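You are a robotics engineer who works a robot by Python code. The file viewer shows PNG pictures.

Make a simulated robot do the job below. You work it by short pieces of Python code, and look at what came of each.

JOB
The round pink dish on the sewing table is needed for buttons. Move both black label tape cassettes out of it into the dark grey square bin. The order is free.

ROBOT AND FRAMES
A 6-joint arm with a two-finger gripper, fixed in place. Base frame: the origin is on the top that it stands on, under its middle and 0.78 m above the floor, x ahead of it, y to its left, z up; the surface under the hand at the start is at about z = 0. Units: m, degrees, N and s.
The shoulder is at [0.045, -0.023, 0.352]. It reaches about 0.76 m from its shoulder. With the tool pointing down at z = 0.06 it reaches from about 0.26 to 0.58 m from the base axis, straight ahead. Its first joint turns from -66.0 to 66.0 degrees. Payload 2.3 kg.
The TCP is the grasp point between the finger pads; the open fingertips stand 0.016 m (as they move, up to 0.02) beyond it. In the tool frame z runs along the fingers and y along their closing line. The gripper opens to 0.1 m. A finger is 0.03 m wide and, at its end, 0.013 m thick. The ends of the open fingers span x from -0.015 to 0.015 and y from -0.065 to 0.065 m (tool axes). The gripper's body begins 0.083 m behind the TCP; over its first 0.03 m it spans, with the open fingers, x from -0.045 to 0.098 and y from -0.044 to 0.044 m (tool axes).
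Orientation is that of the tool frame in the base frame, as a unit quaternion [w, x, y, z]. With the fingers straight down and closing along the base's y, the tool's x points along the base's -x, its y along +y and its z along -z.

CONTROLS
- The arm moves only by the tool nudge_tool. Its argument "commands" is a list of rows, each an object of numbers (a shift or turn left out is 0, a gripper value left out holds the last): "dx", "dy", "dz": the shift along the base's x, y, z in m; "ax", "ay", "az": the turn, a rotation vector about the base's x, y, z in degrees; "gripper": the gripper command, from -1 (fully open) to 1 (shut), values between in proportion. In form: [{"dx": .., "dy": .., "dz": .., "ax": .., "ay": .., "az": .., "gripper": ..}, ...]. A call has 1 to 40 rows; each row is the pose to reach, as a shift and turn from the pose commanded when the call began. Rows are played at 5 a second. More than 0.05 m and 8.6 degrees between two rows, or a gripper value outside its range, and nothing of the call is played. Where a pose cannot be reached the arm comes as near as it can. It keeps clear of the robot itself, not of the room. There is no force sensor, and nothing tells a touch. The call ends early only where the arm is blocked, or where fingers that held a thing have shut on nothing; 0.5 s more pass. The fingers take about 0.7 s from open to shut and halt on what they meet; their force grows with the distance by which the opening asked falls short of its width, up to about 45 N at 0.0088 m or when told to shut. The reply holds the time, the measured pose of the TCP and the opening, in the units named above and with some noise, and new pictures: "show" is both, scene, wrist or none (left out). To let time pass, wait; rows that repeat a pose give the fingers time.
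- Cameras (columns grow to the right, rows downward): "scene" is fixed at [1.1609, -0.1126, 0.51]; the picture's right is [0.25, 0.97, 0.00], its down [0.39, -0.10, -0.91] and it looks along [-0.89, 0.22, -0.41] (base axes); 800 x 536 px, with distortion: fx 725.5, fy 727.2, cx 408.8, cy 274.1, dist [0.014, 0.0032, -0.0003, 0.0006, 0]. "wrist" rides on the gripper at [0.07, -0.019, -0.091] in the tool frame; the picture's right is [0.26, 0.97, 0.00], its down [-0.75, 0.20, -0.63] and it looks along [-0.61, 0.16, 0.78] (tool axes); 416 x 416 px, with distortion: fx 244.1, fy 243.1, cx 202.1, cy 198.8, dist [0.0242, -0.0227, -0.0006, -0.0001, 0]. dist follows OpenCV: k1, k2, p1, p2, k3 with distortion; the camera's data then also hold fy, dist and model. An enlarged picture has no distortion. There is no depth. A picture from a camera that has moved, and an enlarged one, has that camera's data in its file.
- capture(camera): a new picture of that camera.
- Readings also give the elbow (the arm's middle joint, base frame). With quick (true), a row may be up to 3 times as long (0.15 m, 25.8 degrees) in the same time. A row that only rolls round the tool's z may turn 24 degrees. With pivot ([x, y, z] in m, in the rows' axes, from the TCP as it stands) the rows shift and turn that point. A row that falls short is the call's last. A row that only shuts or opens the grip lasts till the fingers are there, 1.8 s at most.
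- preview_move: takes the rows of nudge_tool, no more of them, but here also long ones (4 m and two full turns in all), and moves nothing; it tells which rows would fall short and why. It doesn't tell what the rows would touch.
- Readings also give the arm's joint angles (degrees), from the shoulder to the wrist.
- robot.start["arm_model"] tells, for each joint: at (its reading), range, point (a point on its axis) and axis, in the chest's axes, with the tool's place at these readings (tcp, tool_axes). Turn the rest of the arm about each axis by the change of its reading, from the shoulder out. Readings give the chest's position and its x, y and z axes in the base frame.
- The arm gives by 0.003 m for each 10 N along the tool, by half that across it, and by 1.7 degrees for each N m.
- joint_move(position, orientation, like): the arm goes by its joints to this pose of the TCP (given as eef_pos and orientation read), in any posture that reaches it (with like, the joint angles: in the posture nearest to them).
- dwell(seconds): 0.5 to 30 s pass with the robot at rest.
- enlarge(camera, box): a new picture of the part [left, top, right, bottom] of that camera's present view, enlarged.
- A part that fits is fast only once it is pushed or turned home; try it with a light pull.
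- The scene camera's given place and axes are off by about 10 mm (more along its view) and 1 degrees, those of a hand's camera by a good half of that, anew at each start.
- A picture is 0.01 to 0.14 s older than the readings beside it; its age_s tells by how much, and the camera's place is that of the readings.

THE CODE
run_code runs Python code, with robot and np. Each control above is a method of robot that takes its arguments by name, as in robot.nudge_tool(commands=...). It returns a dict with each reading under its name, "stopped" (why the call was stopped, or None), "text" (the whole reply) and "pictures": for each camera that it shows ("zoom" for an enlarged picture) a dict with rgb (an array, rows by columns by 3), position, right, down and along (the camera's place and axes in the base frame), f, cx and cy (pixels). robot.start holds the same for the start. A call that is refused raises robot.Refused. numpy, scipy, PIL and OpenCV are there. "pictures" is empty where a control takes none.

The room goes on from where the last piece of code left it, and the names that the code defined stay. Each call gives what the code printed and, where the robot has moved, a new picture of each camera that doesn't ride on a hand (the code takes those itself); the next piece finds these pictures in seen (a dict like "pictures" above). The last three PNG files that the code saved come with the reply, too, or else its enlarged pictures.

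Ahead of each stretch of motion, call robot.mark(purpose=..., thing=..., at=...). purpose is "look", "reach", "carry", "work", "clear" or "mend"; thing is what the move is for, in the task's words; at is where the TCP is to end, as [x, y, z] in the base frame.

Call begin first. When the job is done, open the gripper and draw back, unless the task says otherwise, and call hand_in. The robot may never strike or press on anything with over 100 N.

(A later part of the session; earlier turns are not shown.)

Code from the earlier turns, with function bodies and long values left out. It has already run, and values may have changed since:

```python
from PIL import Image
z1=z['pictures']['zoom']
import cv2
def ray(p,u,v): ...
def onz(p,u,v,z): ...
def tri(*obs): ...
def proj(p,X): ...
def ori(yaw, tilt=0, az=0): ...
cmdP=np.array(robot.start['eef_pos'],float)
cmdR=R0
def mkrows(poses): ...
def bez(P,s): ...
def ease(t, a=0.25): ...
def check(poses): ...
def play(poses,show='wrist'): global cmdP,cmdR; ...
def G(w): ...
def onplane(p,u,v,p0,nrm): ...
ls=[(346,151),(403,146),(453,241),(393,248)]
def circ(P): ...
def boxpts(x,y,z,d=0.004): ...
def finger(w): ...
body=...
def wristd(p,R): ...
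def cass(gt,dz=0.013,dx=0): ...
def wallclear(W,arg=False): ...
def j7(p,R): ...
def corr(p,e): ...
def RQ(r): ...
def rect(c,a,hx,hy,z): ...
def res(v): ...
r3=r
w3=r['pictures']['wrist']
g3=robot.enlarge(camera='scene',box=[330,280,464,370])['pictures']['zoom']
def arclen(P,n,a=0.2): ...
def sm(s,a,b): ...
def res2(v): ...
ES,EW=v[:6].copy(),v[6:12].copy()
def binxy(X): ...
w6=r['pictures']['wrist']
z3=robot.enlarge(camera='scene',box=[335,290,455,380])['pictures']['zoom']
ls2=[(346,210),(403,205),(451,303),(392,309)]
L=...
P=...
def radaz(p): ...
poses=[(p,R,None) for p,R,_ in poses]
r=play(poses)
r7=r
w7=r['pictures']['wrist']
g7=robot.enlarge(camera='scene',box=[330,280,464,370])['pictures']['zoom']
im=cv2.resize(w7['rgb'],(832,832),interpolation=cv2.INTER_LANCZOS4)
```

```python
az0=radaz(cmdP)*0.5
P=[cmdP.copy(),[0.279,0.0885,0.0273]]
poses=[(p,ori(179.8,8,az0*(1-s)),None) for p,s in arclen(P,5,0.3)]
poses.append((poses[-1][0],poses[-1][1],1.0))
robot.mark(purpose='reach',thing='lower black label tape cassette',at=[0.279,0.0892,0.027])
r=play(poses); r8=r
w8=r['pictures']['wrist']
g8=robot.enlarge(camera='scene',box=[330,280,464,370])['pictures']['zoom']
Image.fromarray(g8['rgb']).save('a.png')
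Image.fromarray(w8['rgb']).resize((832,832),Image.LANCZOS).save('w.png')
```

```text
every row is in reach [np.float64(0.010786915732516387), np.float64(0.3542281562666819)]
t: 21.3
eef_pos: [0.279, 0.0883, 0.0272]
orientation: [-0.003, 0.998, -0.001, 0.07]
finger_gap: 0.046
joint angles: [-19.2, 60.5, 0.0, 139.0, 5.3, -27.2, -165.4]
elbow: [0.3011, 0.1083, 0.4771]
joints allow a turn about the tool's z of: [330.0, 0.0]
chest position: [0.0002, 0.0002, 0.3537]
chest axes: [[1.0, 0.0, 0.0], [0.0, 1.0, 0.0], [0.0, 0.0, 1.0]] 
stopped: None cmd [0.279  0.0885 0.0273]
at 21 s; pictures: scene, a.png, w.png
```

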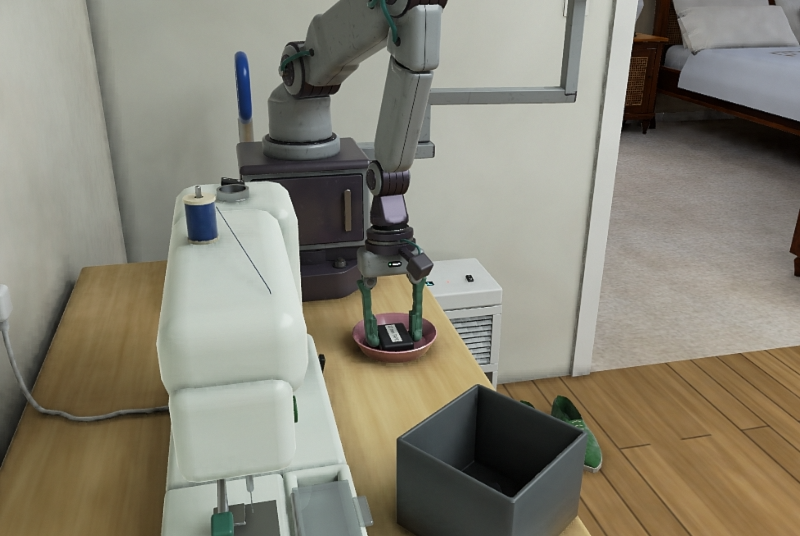

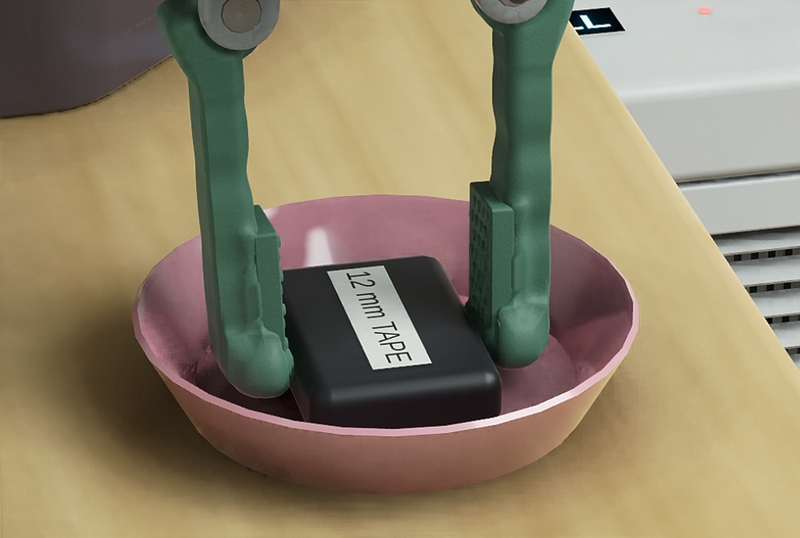

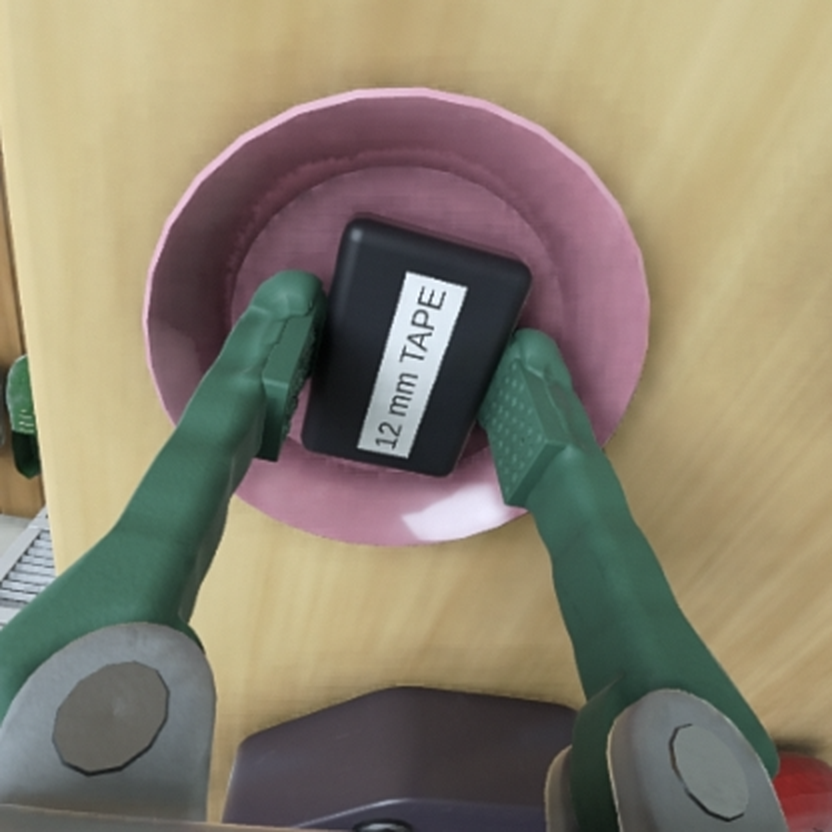

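```python
cs2=cass(8,0.015,0.001)
goal=np.array([0.640,0.0965,0.0515]);og=np.array([180,19.4,1])
P=[cmdP.copy(),[0.278,0.0885,0.14],[0.285,0.089,0.25],[0.50,0.094,0.21],[0.645,0.0975,0.28],[0.645,0.0975,0.16],goal]
poses=[]
for p,s in arclen(P,23,0.2):
    k=sm(s,0.3,0.8); az=radaz(p)*sm(s,0.01,0.14)*(1-k)+og[2]*k
    poses.append((p,ori(179.8+0.2*k,8+(og[1]-8)*k,az),None))
ok=True
for p,R,_ in poses:
    cl=[round(float(wallclear(R.apply(q)+p)),4) for q in (body,finger(0.056),cs2)]
    print(p,cl,round(j7(p,R),1),round(wristd(p,R),4))
    if p[0]>0.48 and min(cl)<0.005: ok=False
W=R.apply(cs2)+p;print(W[:,2].min(),W.mean(0),ok)
if ok:
    robot.mark(purpose='carry',thing='lower black label tape cassette',at=goal.tolist())
    r=play(poses); r9=r
    w9=r['pictures']['wrist']
    g9=robot.enlarge(camera='scene',box=[380,320,610,500])['pictures']['zoom']
    Image.fromarray(g9['rgb']).save('a.png')
    Image.fromarray(w9['rgb']).resize((832,832),Image.LANCZOS).save('w.png')
```

```text
[0.279  0.0885 0.0308] [0.0068, -0.0914, -0.0922] 14.3 0.2419
[0.279  0.0885 0.0415] [0.0174, -0.0808, -0.0816] 14.1 0.2371
[0.2794 0.0885 0.0592] [0.035, -0.0634, -0.0641] 14.4 0.2299
[0.2816 0.0886 0.084 ] [0.0595, -0.0393, -0.0399] 15.9 0.2235
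[0.2887 0.0888 0.1144] [0.09, -0.0091, -0.0097] 17.3 0.2242
[0.3032 0.0892 0.1436] [0.1192, 0.0201, 0.0195] 16.6 0.2364
[0.3249 0.0898 0.1678] [0.1434, 0.0444, 0.0438] -164.4 0.2586
[0.3517 0.0904 0.1863] [0.1619, 0.0629, 0.0623] -165.4 0.2868
[0.3814 0.0912 0.1998] [0.1749, 0.0764, 0.0758] -166.1 0.3158
[0.4126 0.0919 0.2094] [0.1833, 0.0858, 0.0848] -166.6 0.3435
[0.4445 0.0927 0.2158] [0.1881, 0.092, 0.0904] -166.8 0.3699
[0.477  0.0935 0.2193] [0.1898, 0.0953, 0.0931] -166.8 0.3954
[0.5096 0.0942 0.2199] [0.1884, 0.0958, 0.0928] -166.7 0.4205
[0.5421 0.095  0.2169] [0.1834, 0.0927, 0.089] -166.7 0.4454
[0.5737 0.0957 0.2089] [0.1738, 0.0848, 0.0805] -166.9 0.47
[0.6023 0.0964 0.1937] [0.1574, 0.0695, 0.0648] -167.3 0.4931
[0.624  0.0968 0.1695] [0.1328, 0.0489, 0.0412] -167.8 0.5117
[0.6359 0.0969 0.1392] [0.1025, 0.0268, 0.0201] -168.1 0.5234
[0.6403 0.0969 0.1082] [0.0715, 0.008, 0.0148] -168.2 0.5294
[0.641  0.0968 0.0834] [0.0467, 0.0074, 0.0143] -168.2 0.5327
[0.6406 0.0966 0.0657] [0.0289, 0.0075, 0.0144] -168.1 0.5349
[0.6402 0.0965 0.055 ] [0.0183, 0.0077, 0.0146] -168.1 0.5363
[0.64   0.0965 0.0515] [0.0147, 0.0074, 0.0146] -168.1 0.5368
0.022491364879804545 [0.6439 0.0966 0.037 ] True
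every row is in reach [np.float64(0.03263008338198314), np.float64(1.9067439468052745)]
t: 26.2
eef_pos: [0.6403, 0.0973, 0.0491]
orientation: [-0.003, 0.986, 0.0, 0.167]
finger_gap: 0.046
joint angles: [-9.6, 88.2, 0.0, 28.0, -4.1, 44.8, -168.0]
elbow: [0.3425, 0.0607, 0.3333]
joints allow a turn about the tool's z of: [340.0, 0.0]
chest position: [0.0002, 0.0002, 0.3537]
chest axes: [[1.0, 0.0, 0.0], [0.0, 1.0, 0.0], [0.0, 0.0, 1.0]] 
stopped: None cmd [0.64   0.0965 0.0515]
at 26 s; pictures: scene, a.png, w.png
```

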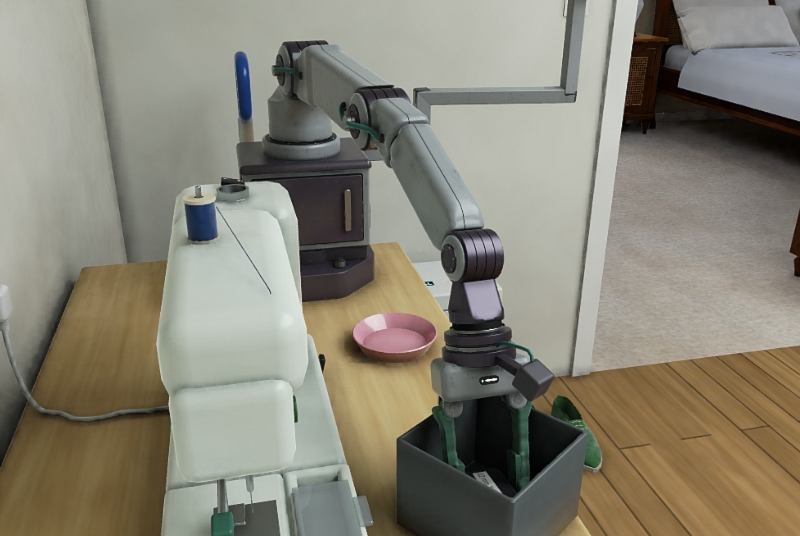

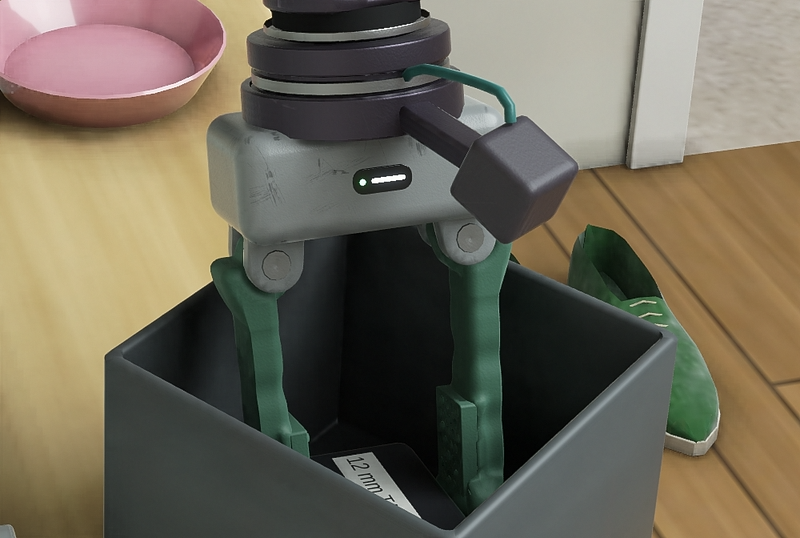

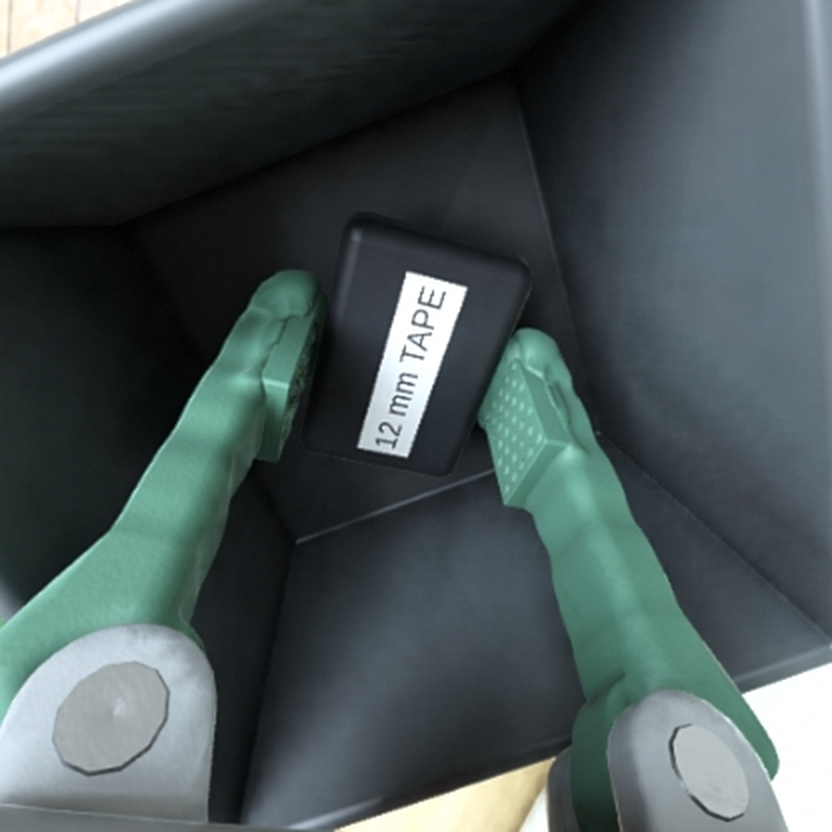

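```python
end=np.array([0.60,0.097,0.23])
P=[cmdP.copy(),[0.645,0.0972,0.13],[0.64,0.097,0.18],end]
poses=[(cmdP.copy(),cmdR,G(0.056))]
for p,s in arclen(P,9,0.3):
    w_=0.056 if p[2]<0.16 else 0.1
    poses.append((p,cmdR,G(w_)));print(p,round(wallclear(cmdR.apply(finger(w_))+p),4))
robot.mark(purpose='clear',thing='lower black label tape cassette',at=end.tolist())
r=play(poses)
wf=r['pictures']['wrist']
c=proj(wf,[0.642,0.097,0.04])[0];print(c)
zz=robot.enlarge(camera='wrist',box=[int(c[0]-85),max(0,int(c[1]-75)),int(c[0]+85),int(c[1]+95)])['pictures']['zoom']
Image.fromarray((255*(zz['rgb']/255.)**0.6).astype(np.uint8)).resize((832,832),Image.LANCZOS).save('w.png')
Image.fromarray(robot.enlarge(camera='scene',box=[380,360,610,536])['pictures']['zoom']['rgb']).save('a.png')
Image.fromarray(robot.enlarge(camera='scene',box=[335,290,455,380])['pictures']['zoom']['rgb']).save('b.png')
```

```text
[0.6403 0.0965 0.057 ] 0.0076
[0.6411 0.0967 0.0736] 0.0073
[0.6416 0.0968 0.1007] 0.0071
[0.64   0.097  0.1305] 0.0219
[0.635  0.097  0.1599] 0.0441
[0.6256 0.097  0.1881] 0.0673
[0.6129 0.097  0.212 ] 0.091
[0.6034 0.097  0.2256] 0.1046
[0.6   0.097 0.23 ] 0.109
every row is in reach [np.float64(0.029822252426979896), 0]
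t: 28.9
eef_pos: [0.5992, 0.0977, 0.2299]
orientation: [-0.002, 0.986, 0.0, 0.169]
finger_gap: 0.0994
joint angles: [-10.4, 53.7, 0.0, 60.7, -4.3, 46.4, -167.3]
elbow: [0.3003, 0.0537, 0.5082]
joints allow a turn about the tool's z of: [340.0, 0.0]
chest position: [0.0002, 0.0002, 0.3537]
chest axes: [[1.0, 0.0, 0.0], [0.0, 1.0, 0.0], [0.0, 0.0, 1.0]] 
stopped: None cmd [0.6   0.097 0.23 ]
[197.8835 107.6504]
at 29 s; pictures: scene, w.png, a.png, b.png
```

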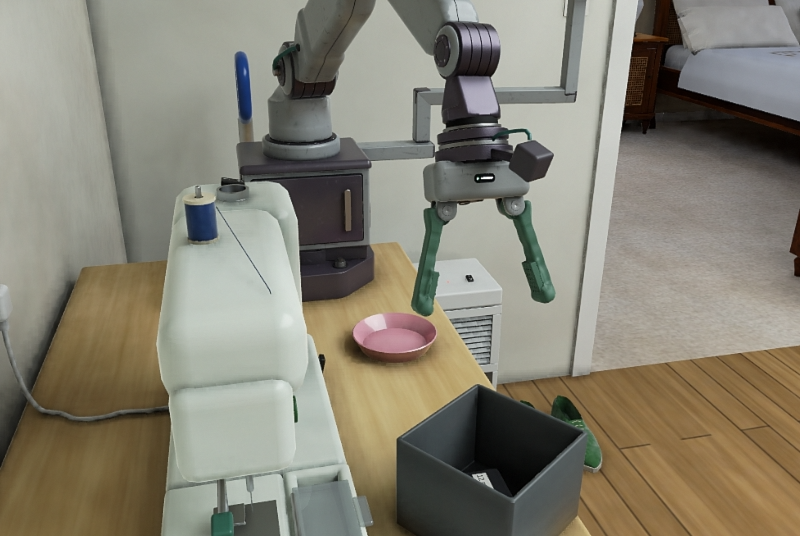

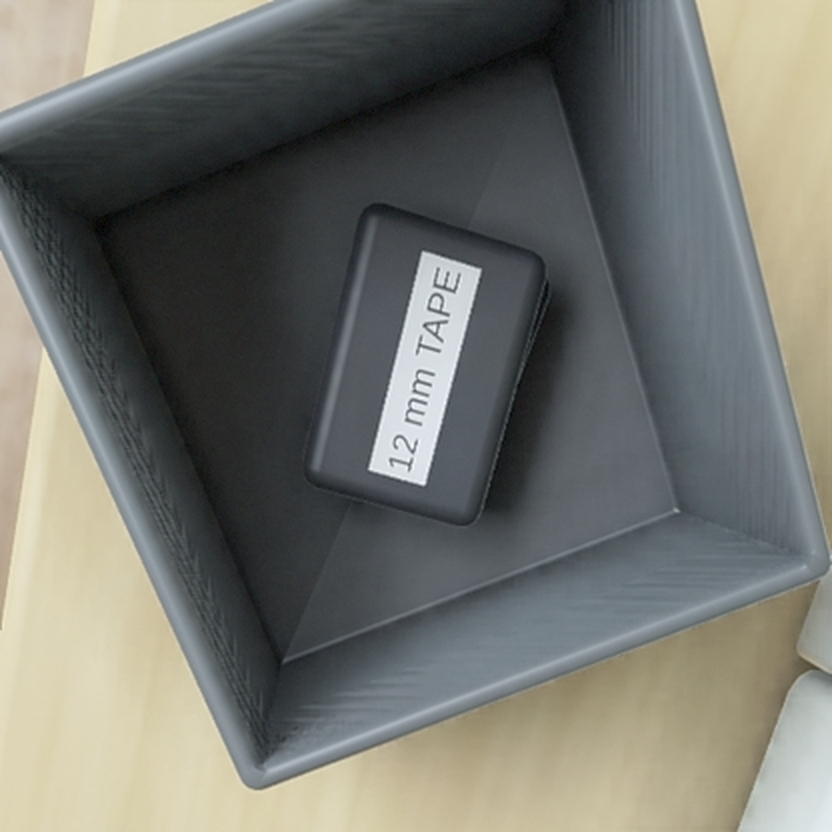

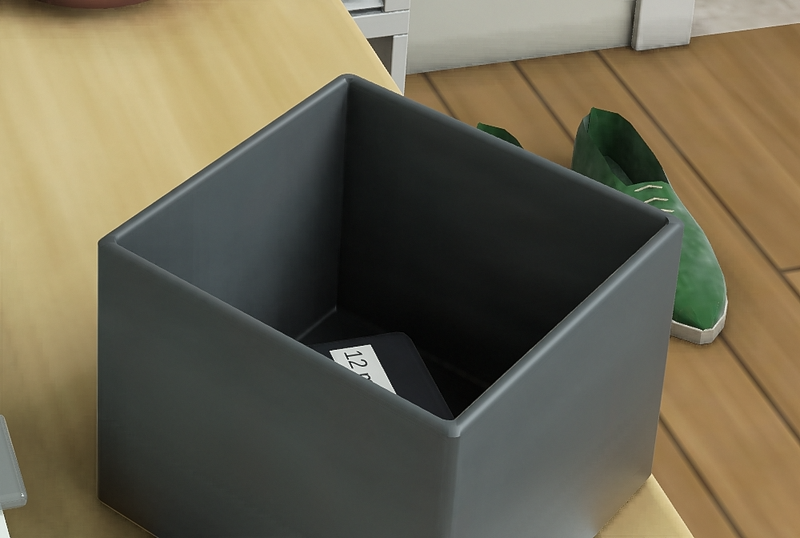

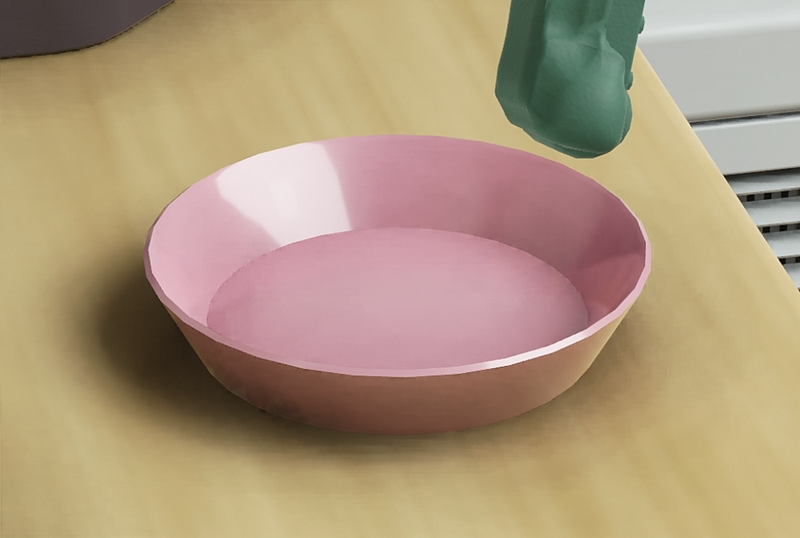

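Request:
hand_in()

```text
Handed in.
```

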